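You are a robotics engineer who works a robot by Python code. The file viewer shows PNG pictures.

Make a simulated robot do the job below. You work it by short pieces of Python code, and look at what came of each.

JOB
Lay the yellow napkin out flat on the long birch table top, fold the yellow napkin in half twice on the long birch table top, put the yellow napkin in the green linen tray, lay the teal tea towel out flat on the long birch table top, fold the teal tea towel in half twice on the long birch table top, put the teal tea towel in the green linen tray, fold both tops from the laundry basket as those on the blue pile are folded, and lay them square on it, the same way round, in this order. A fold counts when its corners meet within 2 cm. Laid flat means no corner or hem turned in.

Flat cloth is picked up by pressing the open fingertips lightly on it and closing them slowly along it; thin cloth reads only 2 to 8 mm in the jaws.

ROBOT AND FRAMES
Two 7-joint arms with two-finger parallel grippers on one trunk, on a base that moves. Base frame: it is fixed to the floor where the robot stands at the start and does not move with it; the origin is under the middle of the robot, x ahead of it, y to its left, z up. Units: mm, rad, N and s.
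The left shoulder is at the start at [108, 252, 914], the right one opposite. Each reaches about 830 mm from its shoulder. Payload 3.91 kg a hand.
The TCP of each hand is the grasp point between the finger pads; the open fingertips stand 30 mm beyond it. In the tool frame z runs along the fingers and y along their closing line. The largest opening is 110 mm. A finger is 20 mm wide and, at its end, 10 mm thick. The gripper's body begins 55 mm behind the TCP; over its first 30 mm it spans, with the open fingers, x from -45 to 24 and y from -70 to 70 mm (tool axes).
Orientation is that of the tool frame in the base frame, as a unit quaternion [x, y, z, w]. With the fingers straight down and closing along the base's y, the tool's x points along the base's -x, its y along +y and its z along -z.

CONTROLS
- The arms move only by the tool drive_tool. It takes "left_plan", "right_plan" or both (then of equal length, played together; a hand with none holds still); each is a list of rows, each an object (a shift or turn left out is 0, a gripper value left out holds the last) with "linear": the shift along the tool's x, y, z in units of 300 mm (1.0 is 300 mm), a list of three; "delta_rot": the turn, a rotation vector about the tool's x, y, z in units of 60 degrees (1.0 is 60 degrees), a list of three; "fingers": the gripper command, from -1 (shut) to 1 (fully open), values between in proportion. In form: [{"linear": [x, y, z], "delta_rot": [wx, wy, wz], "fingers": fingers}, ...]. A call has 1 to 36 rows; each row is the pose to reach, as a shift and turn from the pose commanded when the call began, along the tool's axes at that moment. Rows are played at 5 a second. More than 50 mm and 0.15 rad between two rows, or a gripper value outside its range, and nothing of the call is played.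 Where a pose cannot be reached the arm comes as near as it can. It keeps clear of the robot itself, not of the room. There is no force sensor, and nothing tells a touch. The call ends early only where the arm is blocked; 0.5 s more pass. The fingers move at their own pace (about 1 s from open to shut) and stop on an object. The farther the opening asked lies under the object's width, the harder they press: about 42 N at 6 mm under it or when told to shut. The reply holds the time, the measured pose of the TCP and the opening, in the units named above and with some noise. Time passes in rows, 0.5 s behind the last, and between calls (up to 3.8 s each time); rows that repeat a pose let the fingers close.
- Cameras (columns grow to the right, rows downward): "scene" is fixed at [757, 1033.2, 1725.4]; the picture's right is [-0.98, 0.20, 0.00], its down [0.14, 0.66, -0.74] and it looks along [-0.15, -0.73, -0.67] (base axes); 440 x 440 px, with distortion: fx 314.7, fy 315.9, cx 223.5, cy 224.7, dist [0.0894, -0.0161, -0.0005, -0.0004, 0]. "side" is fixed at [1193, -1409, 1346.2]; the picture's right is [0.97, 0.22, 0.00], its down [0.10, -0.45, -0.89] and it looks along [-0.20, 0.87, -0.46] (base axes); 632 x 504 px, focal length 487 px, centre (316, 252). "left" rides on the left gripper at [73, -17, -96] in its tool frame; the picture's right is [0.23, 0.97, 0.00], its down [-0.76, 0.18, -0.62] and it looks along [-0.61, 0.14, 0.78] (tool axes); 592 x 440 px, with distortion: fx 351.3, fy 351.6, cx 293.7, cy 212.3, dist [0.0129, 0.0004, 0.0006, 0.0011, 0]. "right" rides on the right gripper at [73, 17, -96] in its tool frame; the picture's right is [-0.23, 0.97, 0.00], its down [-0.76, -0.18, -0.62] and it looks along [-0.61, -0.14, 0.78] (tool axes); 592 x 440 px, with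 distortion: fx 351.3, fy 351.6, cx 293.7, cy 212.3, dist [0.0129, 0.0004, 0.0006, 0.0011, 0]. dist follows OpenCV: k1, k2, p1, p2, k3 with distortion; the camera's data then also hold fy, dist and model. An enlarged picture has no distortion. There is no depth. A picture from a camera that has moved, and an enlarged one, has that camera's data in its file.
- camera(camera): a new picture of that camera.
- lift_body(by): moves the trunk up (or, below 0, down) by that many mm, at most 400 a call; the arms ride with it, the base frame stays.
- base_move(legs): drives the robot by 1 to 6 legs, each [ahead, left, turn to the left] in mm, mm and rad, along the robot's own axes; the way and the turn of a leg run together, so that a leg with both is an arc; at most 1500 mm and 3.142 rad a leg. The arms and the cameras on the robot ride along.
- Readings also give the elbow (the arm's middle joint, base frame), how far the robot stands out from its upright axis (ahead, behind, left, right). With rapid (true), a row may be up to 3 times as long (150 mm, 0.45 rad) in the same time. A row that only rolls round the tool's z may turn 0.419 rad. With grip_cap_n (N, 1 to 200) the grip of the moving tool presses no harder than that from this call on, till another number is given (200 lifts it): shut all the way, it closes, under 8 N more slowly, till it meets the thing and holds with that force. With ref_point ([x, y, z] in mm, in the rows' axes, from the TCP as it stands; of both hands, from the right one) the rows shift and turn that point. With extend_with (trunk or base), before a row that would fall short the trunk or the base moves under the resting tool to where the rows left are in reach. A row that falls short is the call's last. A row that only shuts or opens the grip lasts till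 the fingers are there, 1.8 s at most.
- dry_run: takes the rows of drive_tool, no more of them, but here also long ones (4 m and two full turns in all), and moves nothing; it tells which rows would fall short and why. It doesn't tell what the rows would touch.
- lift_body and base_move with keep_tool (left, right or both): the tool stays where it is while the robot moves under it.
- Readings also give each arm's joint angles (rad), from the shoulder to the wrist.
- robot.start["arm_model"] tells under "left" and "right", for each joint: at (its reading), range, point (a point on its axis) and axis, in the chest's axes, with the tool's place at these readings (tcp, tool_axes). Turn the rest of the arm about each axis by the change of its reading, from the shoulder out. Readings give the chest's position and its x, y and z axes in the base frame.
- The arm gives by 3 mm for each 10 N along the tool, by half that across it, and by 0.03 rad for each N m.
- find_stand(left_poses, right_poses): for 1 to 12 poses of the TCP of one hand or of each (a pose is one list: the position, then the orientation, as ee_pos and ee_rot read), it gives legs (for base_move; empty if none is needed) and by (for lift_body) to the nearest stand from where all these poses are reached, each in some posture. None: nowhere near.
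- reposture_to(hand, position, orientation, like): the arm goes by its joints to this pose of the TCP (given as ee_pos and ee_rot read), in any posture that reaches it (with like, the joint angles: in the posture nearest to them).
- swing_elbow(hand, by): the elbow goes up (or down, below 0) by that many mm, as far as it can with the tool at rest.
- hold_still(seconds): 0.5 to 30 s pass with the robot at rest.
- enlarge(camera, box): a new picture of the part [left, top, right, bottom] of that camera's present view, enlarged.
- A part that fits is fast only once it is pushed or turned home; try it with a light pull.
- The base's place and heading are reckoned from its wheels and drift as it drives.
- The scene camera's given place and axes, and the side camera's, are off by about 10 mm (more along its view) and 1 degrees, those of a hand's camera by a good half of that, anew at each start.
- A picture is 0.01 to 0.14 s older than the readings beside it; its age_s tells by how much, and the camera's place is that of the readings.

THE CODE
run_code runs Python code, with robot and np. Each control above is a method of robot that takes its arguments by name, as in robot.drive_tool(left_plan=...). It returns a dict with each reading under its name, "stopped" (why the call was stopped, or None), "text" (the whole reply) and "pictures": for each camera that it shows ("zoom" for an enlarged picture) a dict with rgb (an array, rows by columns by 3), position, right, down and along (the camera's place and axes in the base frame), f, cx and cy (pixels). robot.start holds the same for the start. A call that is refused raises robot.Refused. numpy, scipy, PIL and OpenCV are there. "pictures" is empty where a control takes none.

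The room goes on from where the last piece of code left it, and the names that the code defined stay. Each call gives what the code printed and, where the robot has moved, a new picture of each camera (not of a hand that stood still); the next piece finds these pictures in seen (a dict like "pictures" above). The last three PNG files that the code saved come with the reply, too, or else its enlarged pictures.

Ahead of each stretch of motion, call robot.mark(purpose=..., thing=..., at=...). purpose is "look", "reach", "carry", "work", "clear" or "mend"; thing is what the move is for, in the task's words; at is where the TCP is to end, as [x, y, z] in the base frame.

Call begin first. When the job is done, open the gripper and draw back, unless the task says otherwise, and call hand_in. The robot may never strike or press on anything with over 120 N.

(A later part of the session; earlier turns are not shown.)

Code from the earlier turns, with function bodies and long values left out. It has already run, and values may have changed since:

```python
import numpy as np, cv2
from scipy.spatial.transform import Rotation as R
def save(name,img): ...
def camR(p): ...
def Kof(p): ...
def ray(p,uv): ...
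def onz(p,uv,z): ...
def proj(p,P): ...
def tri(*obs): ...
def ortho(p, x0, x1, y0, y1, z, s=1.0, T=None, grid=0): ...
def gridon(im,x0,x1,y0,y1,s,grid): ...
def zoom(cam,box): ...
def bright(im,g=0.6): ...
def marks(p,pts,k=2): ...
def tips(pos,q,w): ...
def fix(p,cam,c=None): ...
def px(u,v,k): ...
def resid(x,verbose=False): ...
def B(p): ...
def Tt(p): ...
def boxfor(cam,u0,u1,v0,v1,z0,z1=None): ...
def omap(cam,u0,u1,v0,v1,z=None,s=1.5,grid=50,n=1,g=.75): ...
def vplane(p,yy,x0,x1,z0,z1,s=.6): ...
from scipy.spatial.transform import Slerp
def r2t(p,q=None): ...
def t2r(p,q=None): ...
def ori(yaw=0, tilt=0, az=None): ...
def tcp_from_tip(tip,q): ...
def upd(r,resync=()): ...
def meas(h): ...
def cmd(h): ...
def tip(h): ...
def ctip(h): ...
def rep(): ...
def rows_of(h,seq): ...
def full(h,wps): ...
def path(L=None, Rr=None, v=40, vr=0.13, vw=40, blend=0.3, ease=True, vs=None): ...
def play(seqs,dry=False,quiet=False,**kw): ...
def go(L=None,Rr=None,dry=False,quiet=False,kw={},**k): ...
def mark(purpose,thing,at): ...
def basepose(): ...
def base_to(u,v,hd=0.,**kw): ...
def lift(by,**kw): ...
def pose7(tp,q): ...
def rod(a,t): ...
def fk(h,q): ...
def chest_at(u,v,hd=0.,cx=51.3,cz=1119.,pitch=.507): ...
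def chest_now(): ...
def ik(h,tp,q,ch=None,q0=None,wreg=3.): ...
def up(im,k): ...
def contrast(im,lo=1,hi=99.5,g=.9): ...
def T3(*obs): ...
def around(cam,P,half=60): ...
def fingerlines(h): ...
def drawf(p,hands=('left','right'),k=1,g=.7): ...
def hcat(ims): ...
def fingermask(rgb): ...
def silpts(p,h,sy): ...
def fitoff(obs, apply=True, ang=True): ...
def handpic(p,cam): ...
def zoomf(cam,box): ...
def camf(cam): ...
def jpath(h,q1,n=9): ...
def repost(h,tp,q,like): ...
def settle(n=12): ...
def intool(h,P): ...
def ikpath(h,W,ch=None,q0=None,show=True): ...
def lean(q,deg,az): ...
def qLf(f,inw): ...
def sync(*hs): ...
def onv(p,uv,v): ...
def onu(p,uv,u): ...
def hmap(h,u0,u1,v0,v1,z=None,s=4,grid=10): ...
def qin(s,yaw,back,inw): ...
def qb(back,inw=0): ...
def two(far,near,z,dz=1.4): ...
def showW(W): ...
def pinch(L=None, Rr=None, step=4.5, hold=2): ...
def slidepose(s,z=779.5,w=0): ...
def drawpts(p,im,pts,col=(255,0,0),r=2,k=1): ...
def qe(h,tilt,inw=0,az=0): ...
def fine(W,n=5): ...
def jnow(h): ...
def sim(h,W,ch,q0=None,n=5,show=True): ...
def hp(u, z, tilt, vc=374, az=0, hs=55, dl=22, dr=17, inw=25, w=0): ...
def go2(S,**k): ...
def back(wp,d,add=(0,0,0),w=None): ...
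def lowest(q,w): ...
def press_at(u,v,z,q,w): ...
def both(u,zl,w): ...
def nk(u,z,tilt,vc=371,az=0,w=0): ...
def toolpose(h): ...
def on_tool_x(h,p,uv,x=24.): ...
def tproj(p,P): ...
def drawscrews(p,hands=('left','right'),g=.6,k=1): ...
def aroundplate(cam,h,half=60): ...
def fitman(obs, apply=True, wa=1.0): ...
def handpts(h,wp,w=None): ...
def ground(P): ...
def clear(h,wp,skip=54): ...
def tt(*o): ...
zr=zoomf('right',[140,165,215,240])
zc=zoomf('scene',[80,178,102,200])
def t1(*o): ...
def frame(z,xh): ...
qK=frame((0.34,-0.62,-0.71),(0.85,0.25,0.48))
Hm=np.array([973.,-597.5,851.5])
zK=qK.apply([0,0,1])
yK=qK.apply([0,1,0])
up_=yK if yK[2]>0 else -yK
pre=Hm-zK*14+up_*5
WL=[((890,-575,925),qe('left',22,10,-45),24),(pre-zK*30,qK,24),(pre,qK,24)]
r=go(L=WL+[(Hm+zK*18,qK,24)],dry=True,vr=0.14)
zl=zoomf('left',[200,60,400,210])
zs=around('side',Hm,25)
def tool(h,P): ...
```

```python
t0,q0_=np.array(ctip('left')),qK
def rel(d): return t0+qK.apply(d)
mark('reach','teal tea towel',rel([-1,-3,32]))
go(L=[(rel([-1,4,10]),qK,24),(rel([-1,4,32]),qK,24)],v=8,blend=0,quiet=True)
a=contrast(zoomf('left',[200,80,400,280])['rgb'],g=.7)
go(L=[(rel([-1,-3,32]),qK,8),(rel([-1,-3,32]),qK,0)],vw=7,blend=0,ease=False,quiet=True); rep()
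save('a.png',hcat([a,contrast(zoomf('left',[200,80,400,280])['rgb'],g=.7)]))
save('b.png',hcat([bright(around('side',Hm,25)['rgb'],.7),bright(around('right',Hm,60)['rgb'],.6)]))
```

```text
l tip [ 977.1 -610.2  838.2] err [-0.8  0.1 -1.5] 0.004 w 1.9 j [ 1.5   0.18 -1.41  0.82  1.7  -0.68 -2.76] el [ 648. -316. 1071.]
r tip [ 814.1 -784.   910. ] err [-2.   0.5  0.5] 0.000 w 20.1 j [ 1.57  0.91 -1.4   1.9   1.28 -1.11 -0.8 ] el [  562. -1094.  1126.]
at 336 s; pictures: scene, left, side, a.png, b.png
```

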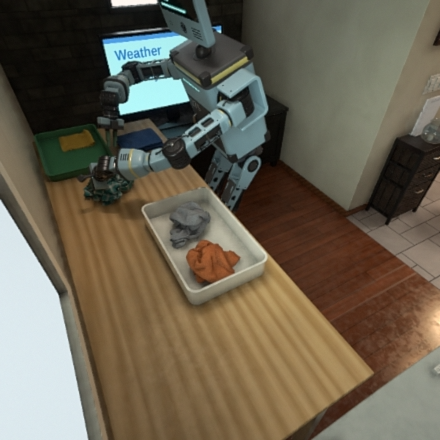

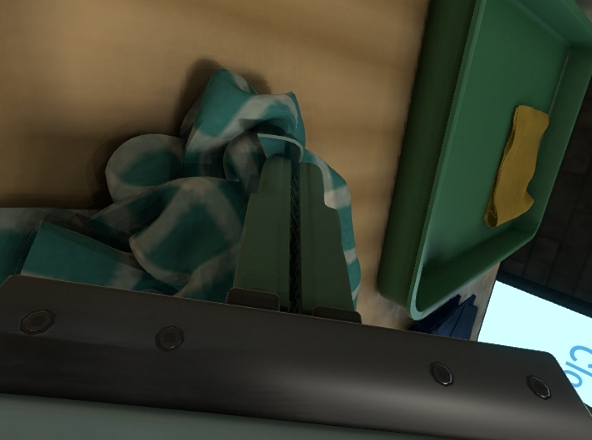

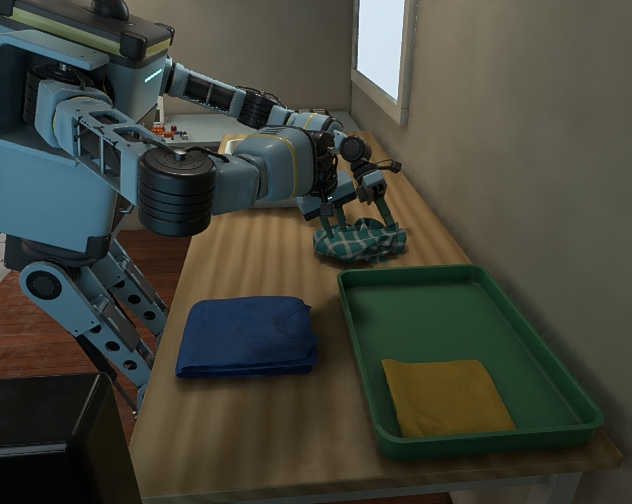

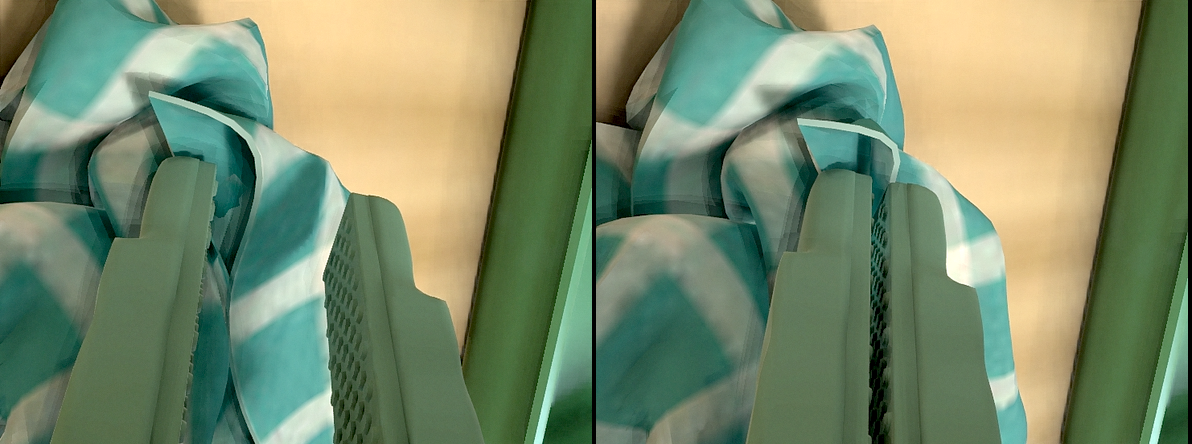

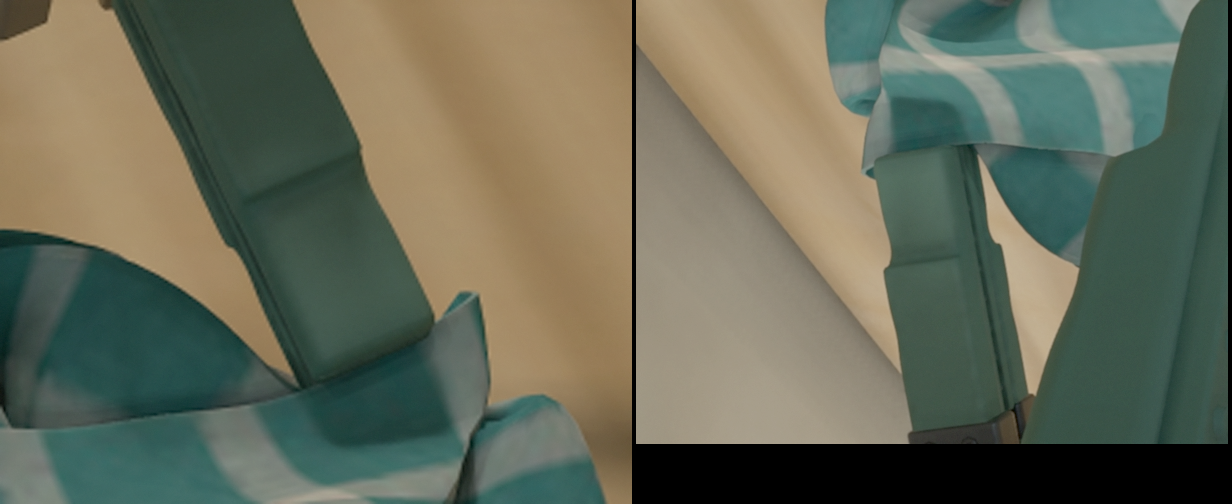

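```python
t0=np.array(ctip('left'))
mark('carry','teal tea towel',(800,-560,1300))
go(L=[(t0+[-12,12,50],qK,0)],v=12,quiet=True); rep()
save('a.png',hcat([contrast(zoomf('left',[245,110,345,210])['rgb'],g=.7),bright(around('side',tip('left'),20)['rgb'],.7)]))
save('b.png',hcat([contrast(around('scene',tip('left'),15)['rgb'],g=.7),bright(around('right',tip('left'),50)['rgb'],.6)]))
```

```text
l tip [ 964.5 -596.7  889.1] err [-1.4  1.6 -0.5] 0.003 w 1.9 j [ 1.59  0.3  -1.48  1.06  1.66 -0.69 -2.56] el [ 650. -273. 1100.]
r tip [ 814.1 -784.   910. ] err [-2.   0.5  0.5] 0.000 w 20.1 j [ 1.57  0.91 -1.4   1.9   1.28 -1.11 -0.8 ] el [  559. -1092.  1125.]
at 338 s; pictures: scene, left, side, a.png, b.png
```

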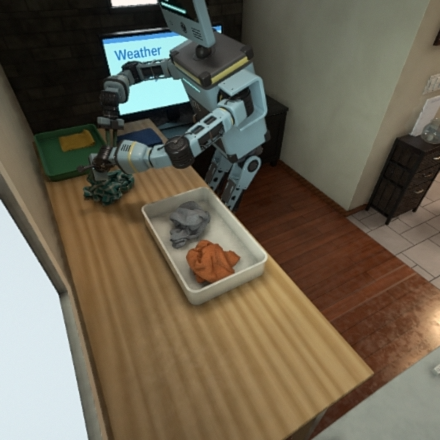

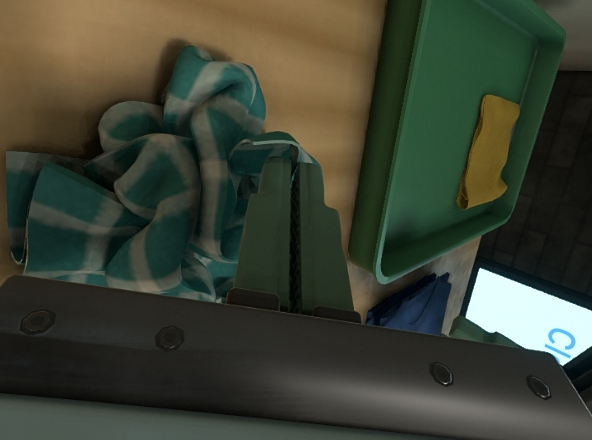

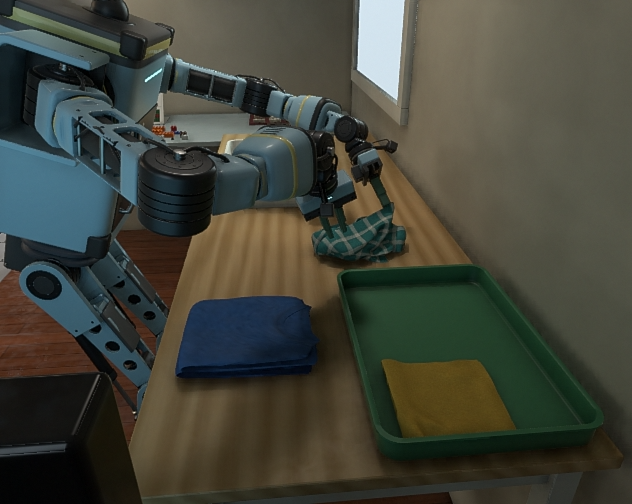

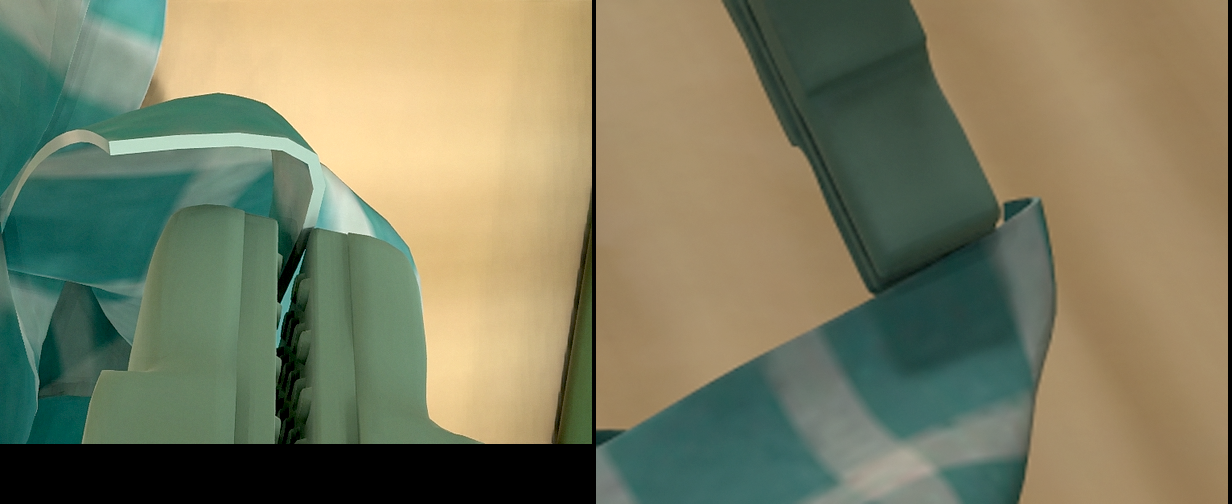

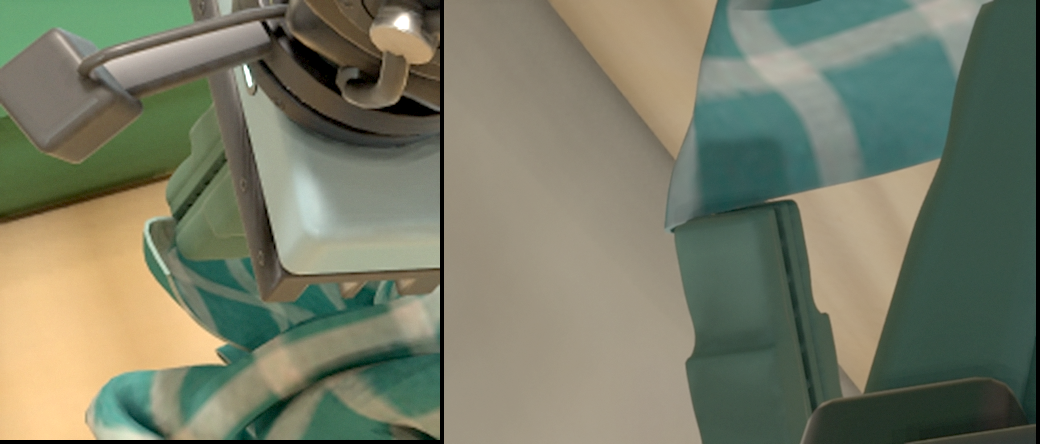

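```python
qH=frame((0.45,-0.55,-0.70),(0.6,0.75,-0.1))
WL=[((935,-590,1020),qK,0),((860,-580,1220),Slerp([0,1],R.concatenate([qK,qH]))(0.5),0),((790,-570,1400),qH,0)]
WR=[((790,-800,930),None,None),((740,-830,960),None,None),((700,-850,990),qe('right',35,35),28)]
r=go(L=WL,Rr=WR,dry=True,v=20); print(r['text'][:400])
if 'every row' in r['text']:
    go(L=WL,Rr=WR,v=20,quiet=True); rep()
```

```text
dry 29 rows: every row is in reach
every row is in reach
l tip [ 786.9 -566.9 1400.4] err [-3.1  3.1  0.4] 0.005 w 1.3 j [ 2.52  0.5  -1.28  1.51  1.88 -1.37 -1.02] el [ 592. -210. 1379.]
r tip [ 701.1 -849.5  991.5] err [1.1 0.5 1.6] 0.004 w 27.6 j [ 1.44  1.57 -1.33  2.39  1.47 -0.58 -0.97] el [  373. -1181.  1189.]
at 344 s; pictures: scene, right, left, side
```

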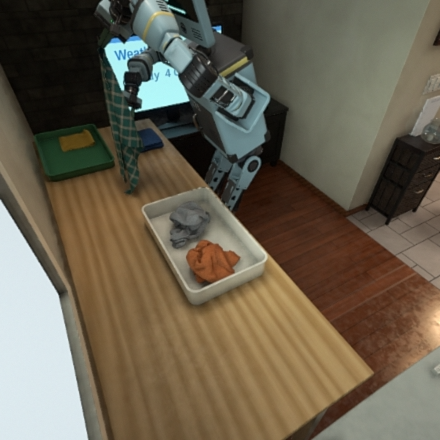

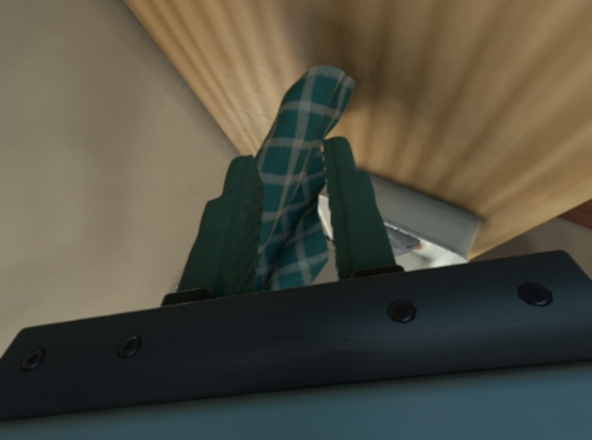

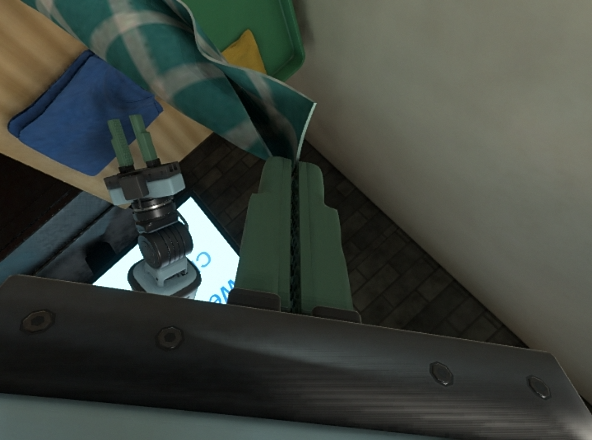

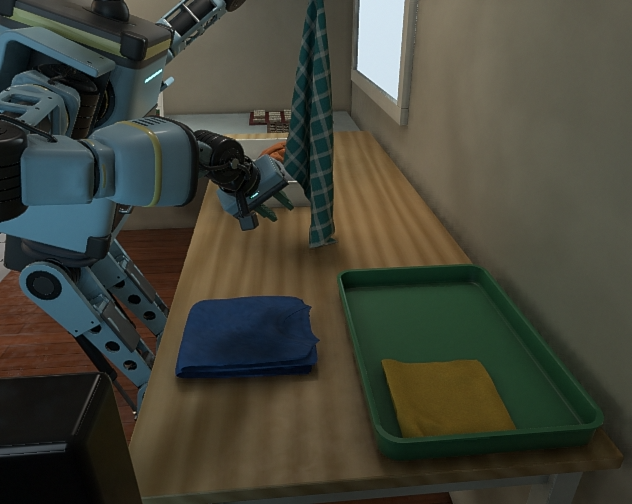

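```python
rep()
ts_=zoomf('side',[250,0,370,260]); tc_=zoomf('scene',[85,40,165,200]); tr_=zoomf('right',[230,50,380,300])
save('a.png',up(contrast(ts_['rgb'],g=.6),2))
save('b.png',up(contrast(tc_['rgb'],g=.6),2))
save('c.png',hcat([contrast(tr_['rgb'],g=.6),contrast(zoomf('left',[245,90,345,190])['rgb'],g=.7)]))
```

```text
l tip [ 786.9 -566.9 1400.4] err [-3.1  3.1  0.4] 0.005 w 1.3 j [ 2.52  0.5  -1.28  1.51  1.88 -1.37 -1.02] el [ 592. -210. 1379.]
r tip [ 701.1 -849.5  991.5] err [1.1 0.5 1.6] 0.004 w 27.6 j [ 1.44  1.57 -1.33  2.39  1.47 -0.58 -0.97] el [  373. -1181.  1189.]
at 349 s; pictures: a.png, b.png, c.png
```

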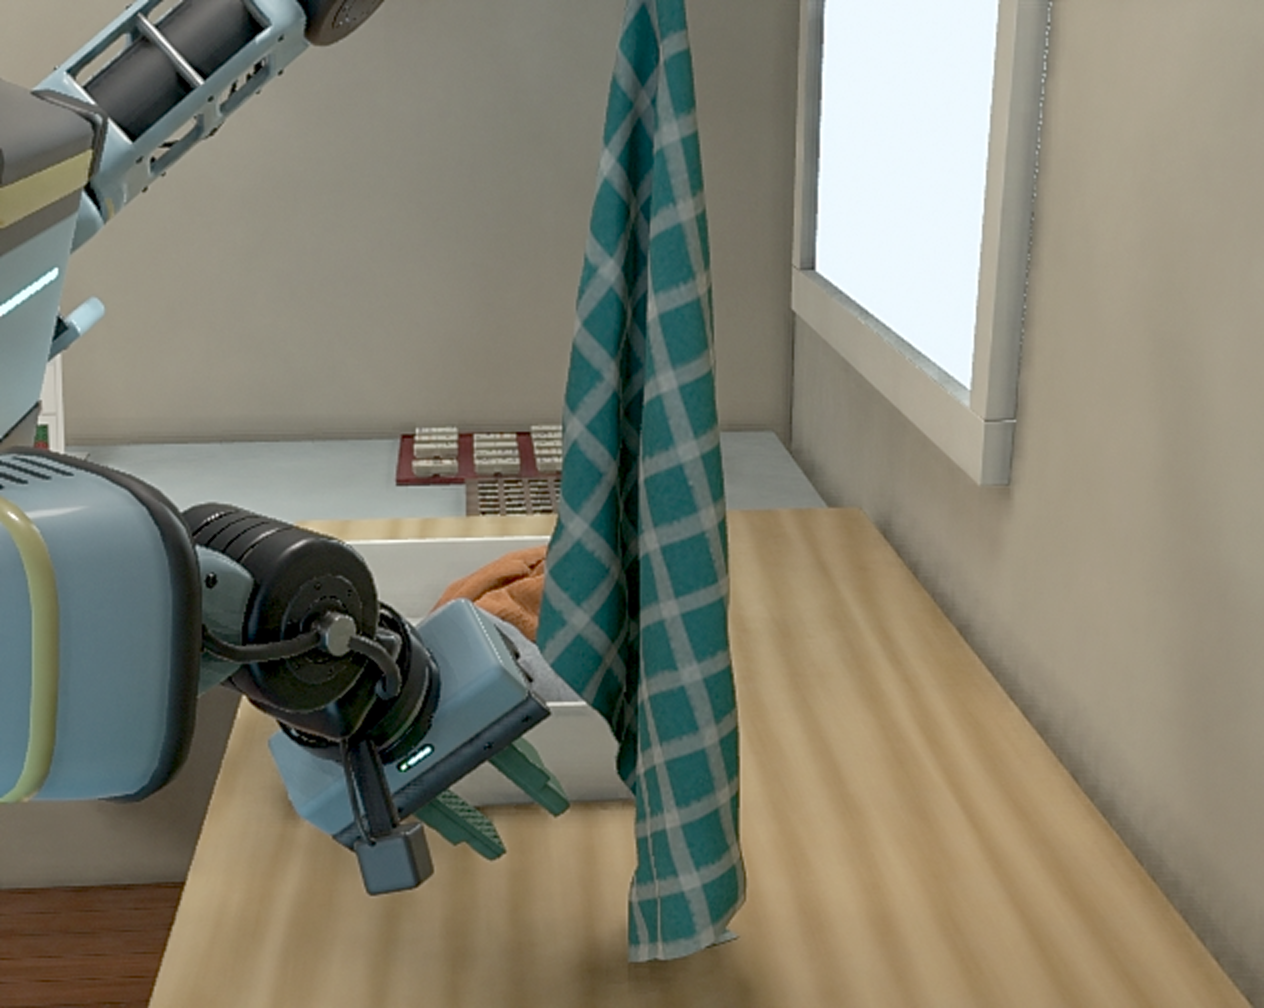

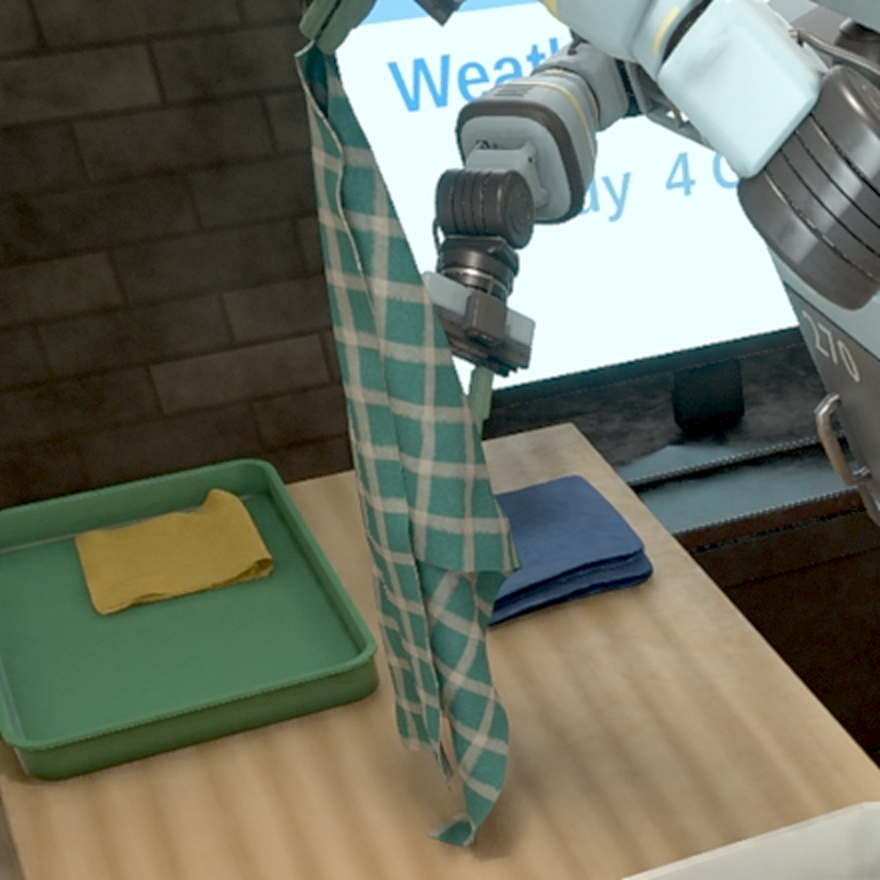

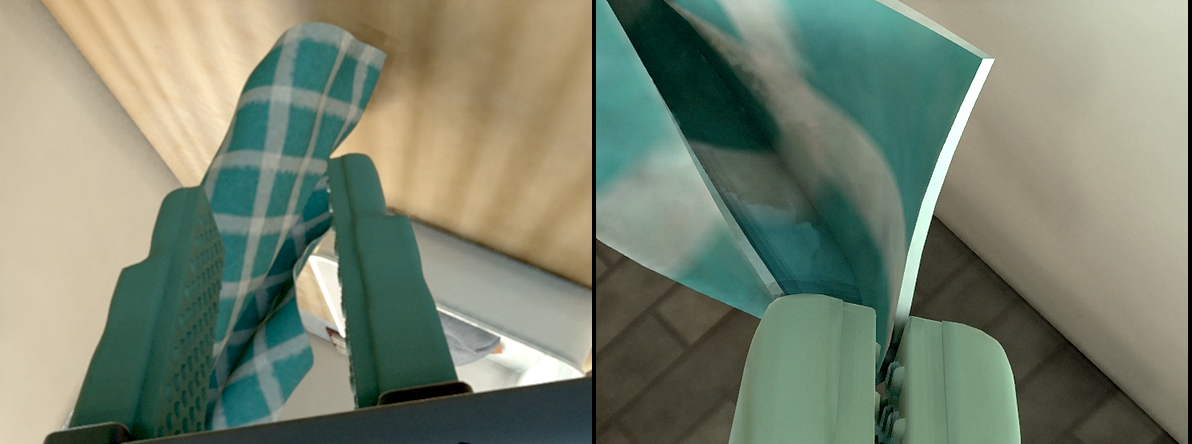

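```python
tc2=zoomf('scene',[108,118,148,158]); tc3=zoomf('scene',[95,45,145,115]); ts2=zoomf('side',[275,135,335,205])
save('a.png',hcat([up(contrast(tc2['rgb'],g=.6),2),up(contrast(tc3['rgb'],g=.6),2)]))
save('b.png',hcat([contrast(ts2['rgb'],g=.6),contrast(zoomf('left',[60,0,330,170])['rgb'],g=.6)]))
```

```text
at 349 s; pictures: a.png, b.png
```

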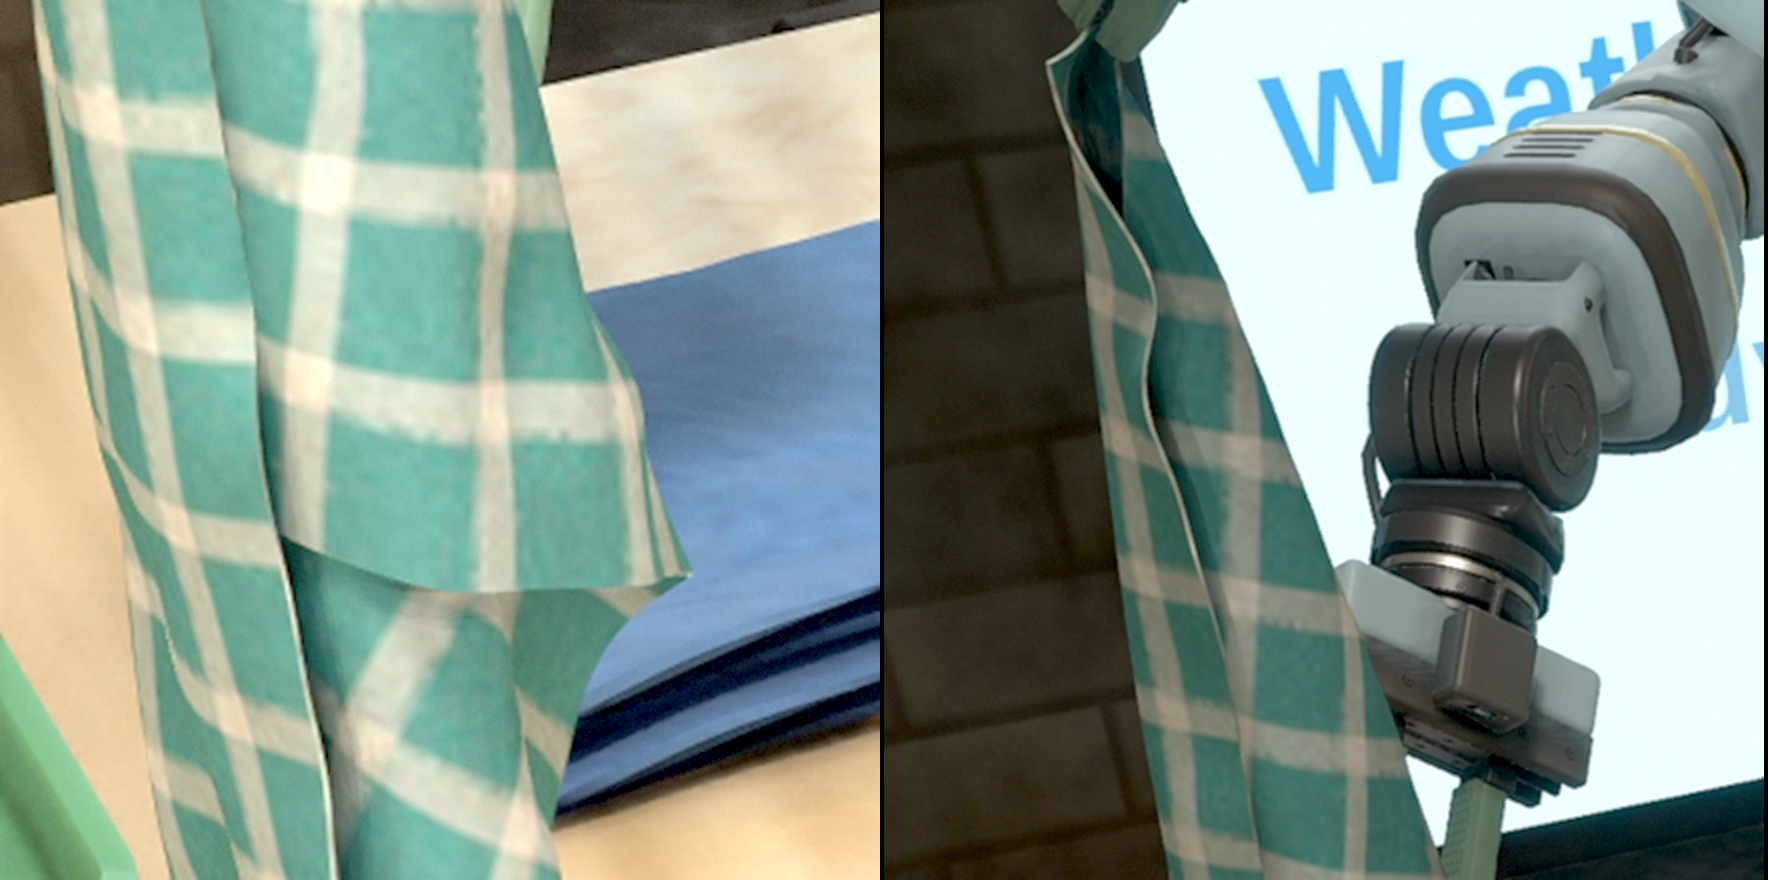

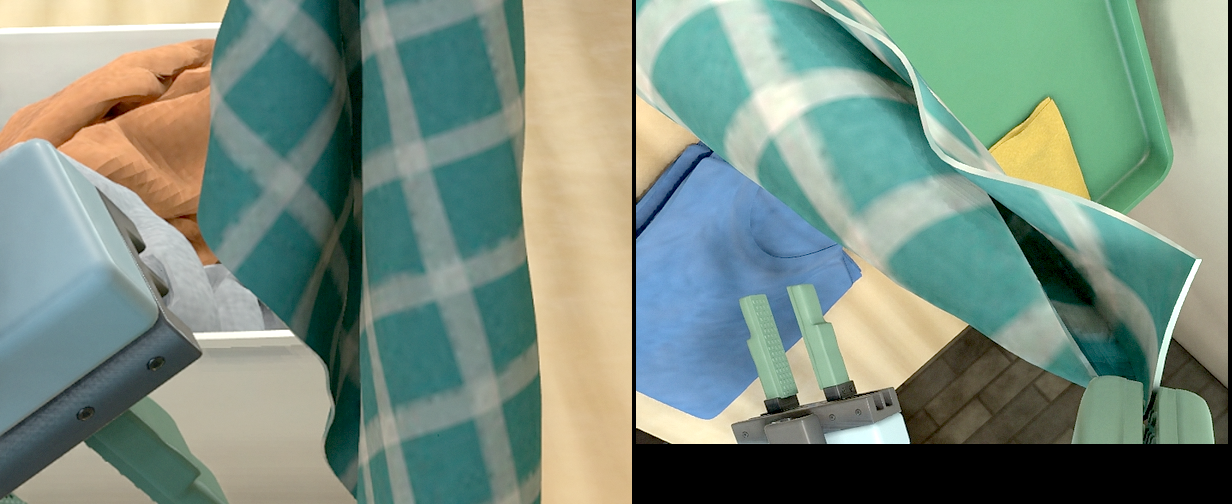

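```python
qH2=frame((0.92,-0.35,-0.1),(0,0,1))
WL=[((830,-570,1440),qH2,0)]
r=go(L=WL,dry=True,v=20,vr=0.08); print(r['text'][:400])
if 'every row' in r['text']:
    mark('work','teal tea towel',WL[-1][0])
    go(L=WL,v=20,vr=0.08,quiet=True); rep()
```

```text
dry 23 rows: every row is in reach
every row is in reach
l tip [ 830.2 -567.2 1441. ] err [0.2 2.9 0.9] 0.007 w 1.3 j [ 2.65  0.56 -1.56  1.94  0.91 -1.09 -1.77] el [ 558. -195. 1402.]
r tip [ 701.2 -849.2  991.4] err [1.3 0.8 1.5] 0.007 w 27.6 j [ 1.43  1.56 -1.33  2.39  1.46 -0.58 -0.98] el [  375. -1180.  1194.]
at 355 s; pictures: scene, left, side
```

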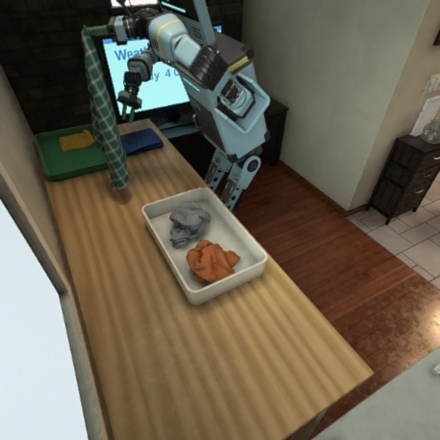

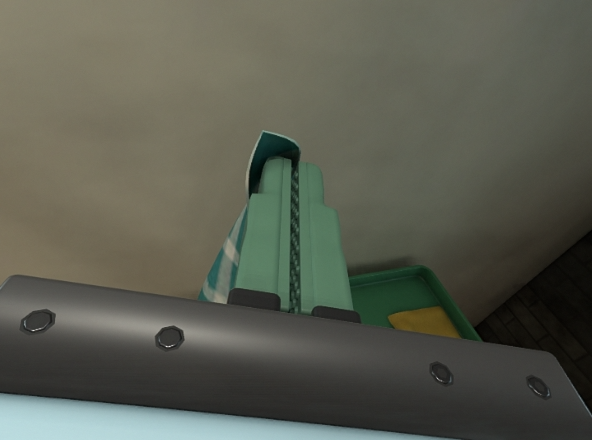

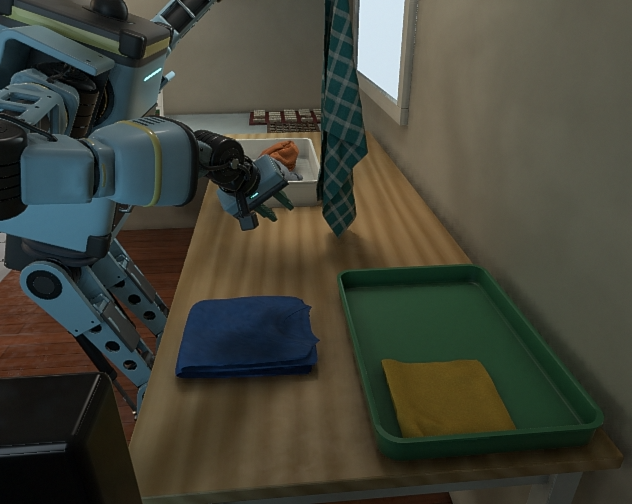

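```python
ts_=zoomf('side',[260,0,380,250]); tc_=zoomf('scene',[75,25,165,195]); tr_=camf('right')
save('a.png',up(contrast(ts_['rgb'],g=.6),2))
save('b.png',up(contrast(tc_['rgb'],g=.6),2))
save('c.png',hcat([contrast(tr_['rgb'],g=.6),contrast(camf('left')['rgb'],g=.7)]))
```

```text
at 360 s; pictures: a.png, b.png, c.png
```

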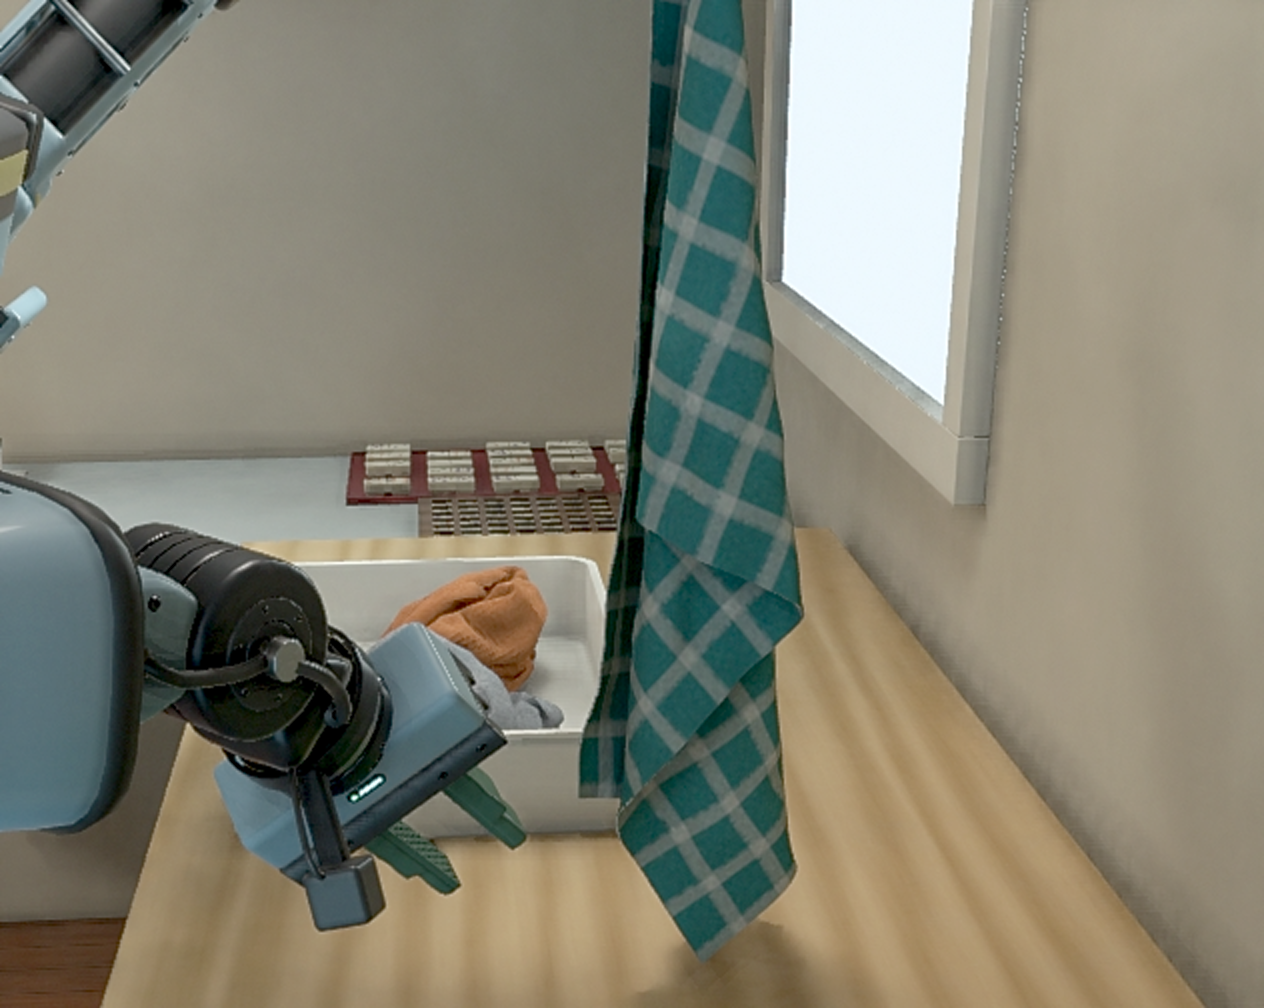

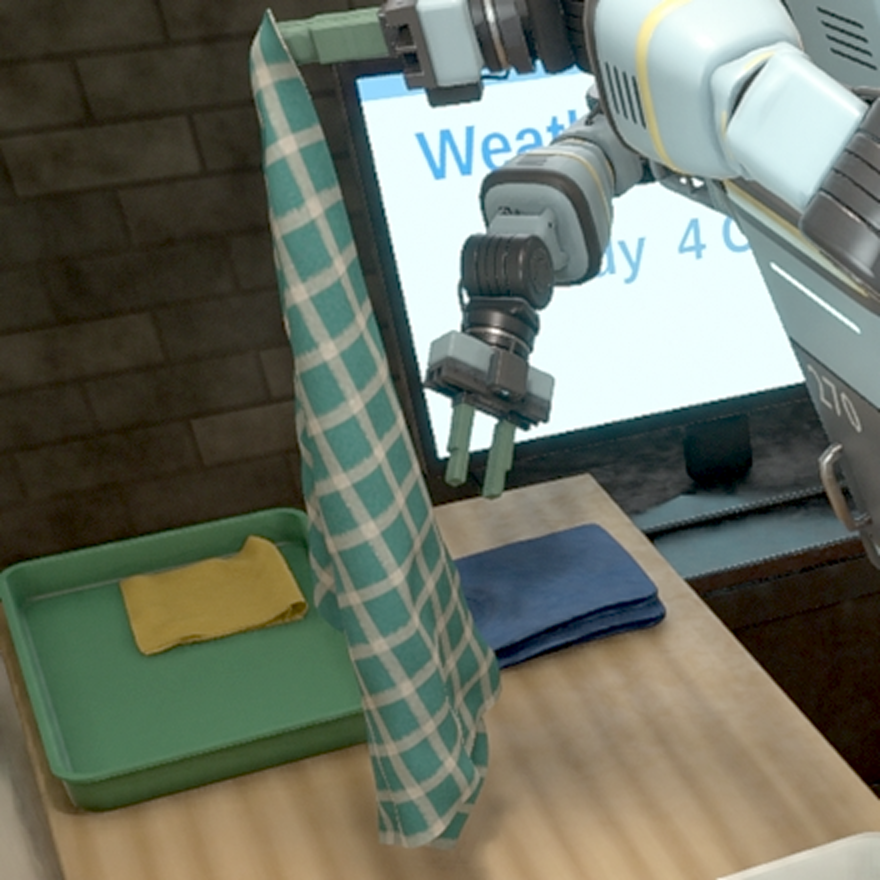

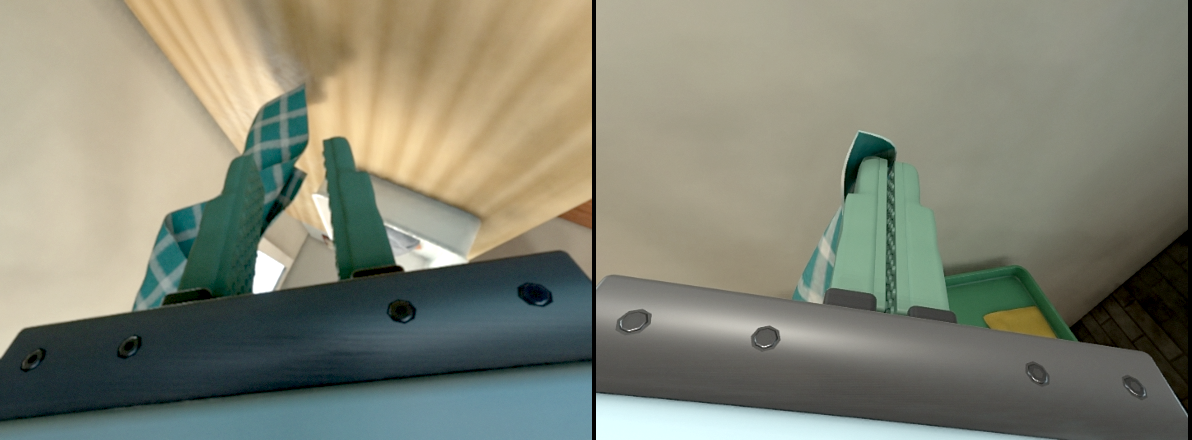

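```python
G=np.array(tip('left'))
for v in (-560,-580,-600,-620):
    P=onv(ts_,px(640,525,2),v); print(np.round(P),round(np.linalg.norm(P-G)))
K=onv(ts_,px(640,525,2),-595)
qR=frame((0.94,0.12,0.3),(0,0,-1))
pre=K+[0,0,22]-qR.apply([0,0,70])
WR=[((715,-740,1030),frame((0.85,0.45,-0.15),(0.3,-0.7,-0.65)),28),(pre,qR,28)]
r=go(Rr=WR,dry=True,vr=0.14); print(r['text'][:400])
if 'every row' in r['text']:
    mark('reach','teal tea towel',K)
    go(Rr=WR,vr=0.14,quiet=True); rep()
    ts_=around('side',K,50); tr_=camf('right')
    save('a.png',hcat([drawf(ts_),contrast(tr_['rgb'],g=.6)]))
```

```text
[ 808. -560. 1072.] 370
[ 806. -580. 1077.] 365
[ 803. -600. 1082.] 362
[ 801. -620. 1087.] 359
dry 14 rows: right hand would fall short: row 3, 4, 5, 6, 7, 8, 9, 10, 11, 12, 13, 14 (row 3: joint 4 at its end (1 is at the shoulder); short by 17.0 mm and 0.105 rad; another posture of the arm reaches the last pose; with extend_with the robot looks for a place from which the rows are in reach)
right hand would fall short: row 3, 4, 5, 6, 7, 8, 9, 10, 11, 12, 13, 14 (row 3: joint 4 at its end (1 is at the shoulder); short by 17.0 mm and 0.105 rad; another posture of the arm reaches the last pose; with extend_with the robot looks for a place from which the rows are in reach)
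at 360 s; pictures: scene, side
```

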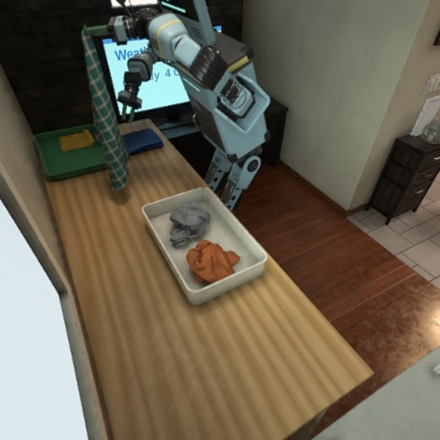

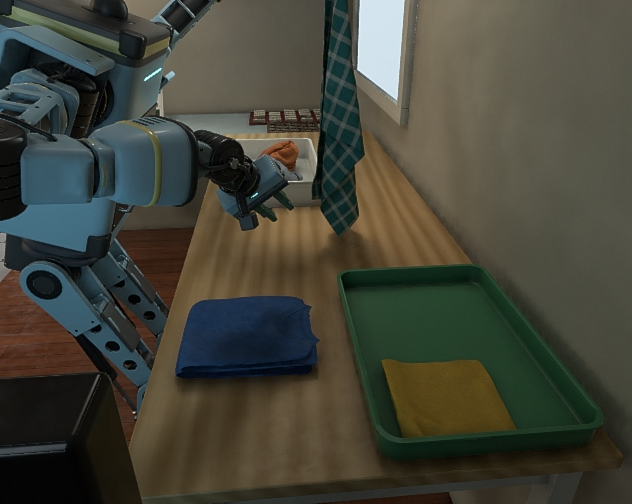

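```python
WR=[((765,-760,985),qe('right',45,25),28),((748,-665,1025),frame((0.9,0.25,-0.15),(0.1,-0.6,-0.8)),28),(pre,qR,28)]
r=go(Rr=WR,dry=True,vr=0.14); print(r['text'][:400])
if 'every row' in r['text']:
    mark('reach','teal tea towel',K)
    go(Rr=WR,vr=0.14,quiet=True); rep()
    ts_=around('side',K,50); tr_=camf('right')
    save('a.png',hcat([drawf(ts_),contrast(tr_['rgb'],g=.6)]))
```

```text
dry 16 rows: every row is in reach
every row is in reach
l tip [ 830.3 -567.2 1440.6] err [0.3 2.8 0.5] 0.009 w 1.3 j [ 2.65  0.56 -1.56  1.94  0.91 -1.09 -1.77] el [ 560. -193. 1400.]
r tip [ 736.8 -602.6 1082.9] err [-0.9  0.8  1.6] 0.003 w 27.6 j [ 0.78  0.29 -1.26  2.22 -1.2  -1.26  1.19] el [ 491. -917.  911.]
at 364 s; pictures: scene, right, side, a.png
```

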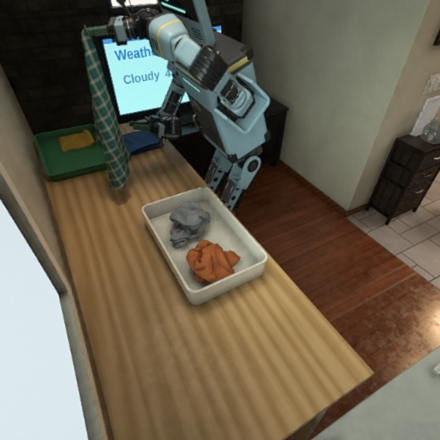

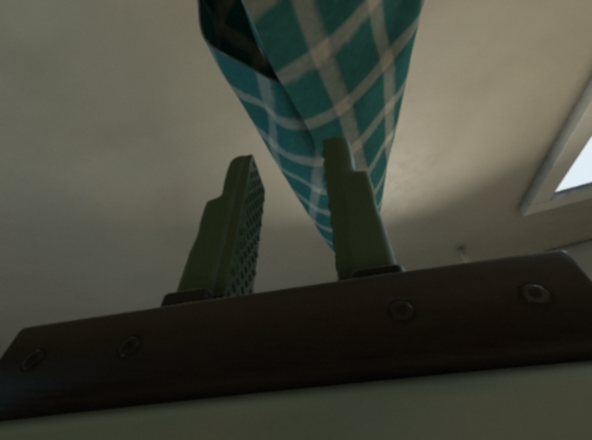

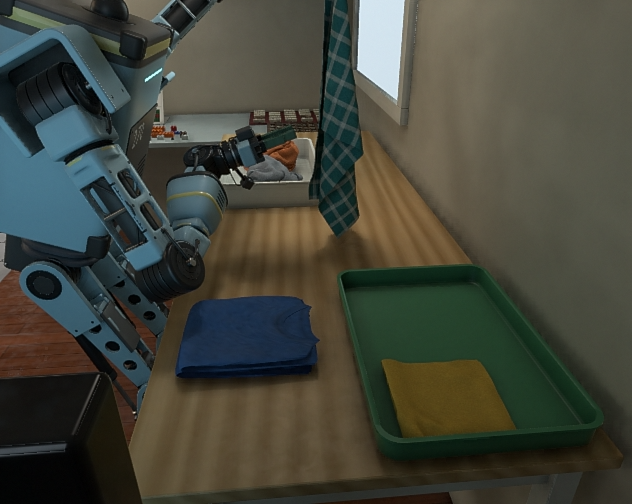

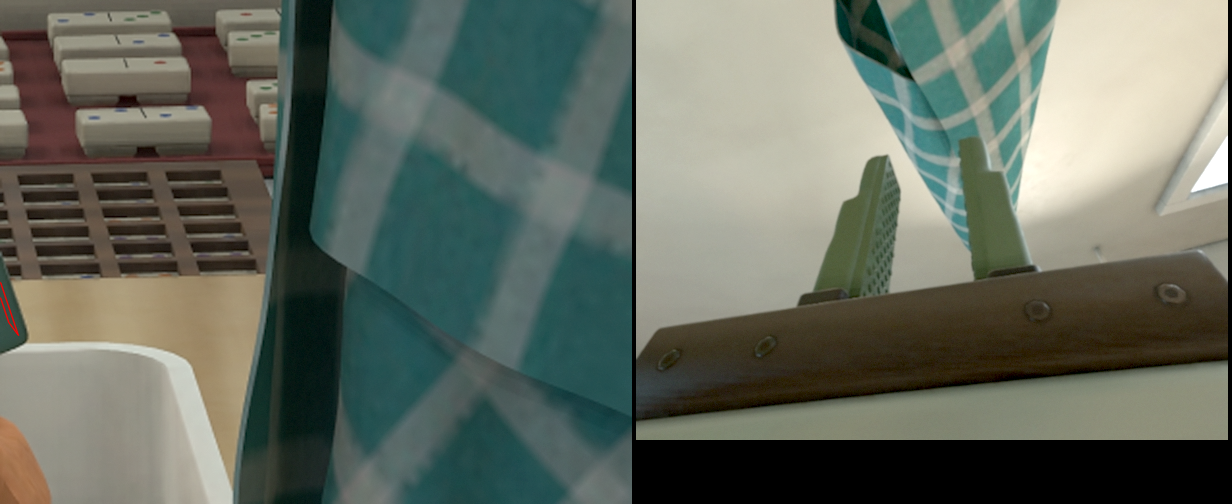

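```python
tr_=zoomf('right',[180,0,440,200]); ts_=zoomf('side',[305,0,375,160])
save('a.png',up(contrast(tr_['rgb'],g=.6),2))
save('b.png',up(contrast(ts_['rgb'],g=.55),2))
save('c.png',up(contrast(zoomf('scene',[95,90,145,160])['rgb'],g=.6),2))
```

```text
at 364 s; pictures: a.png, b.png, c.png
```

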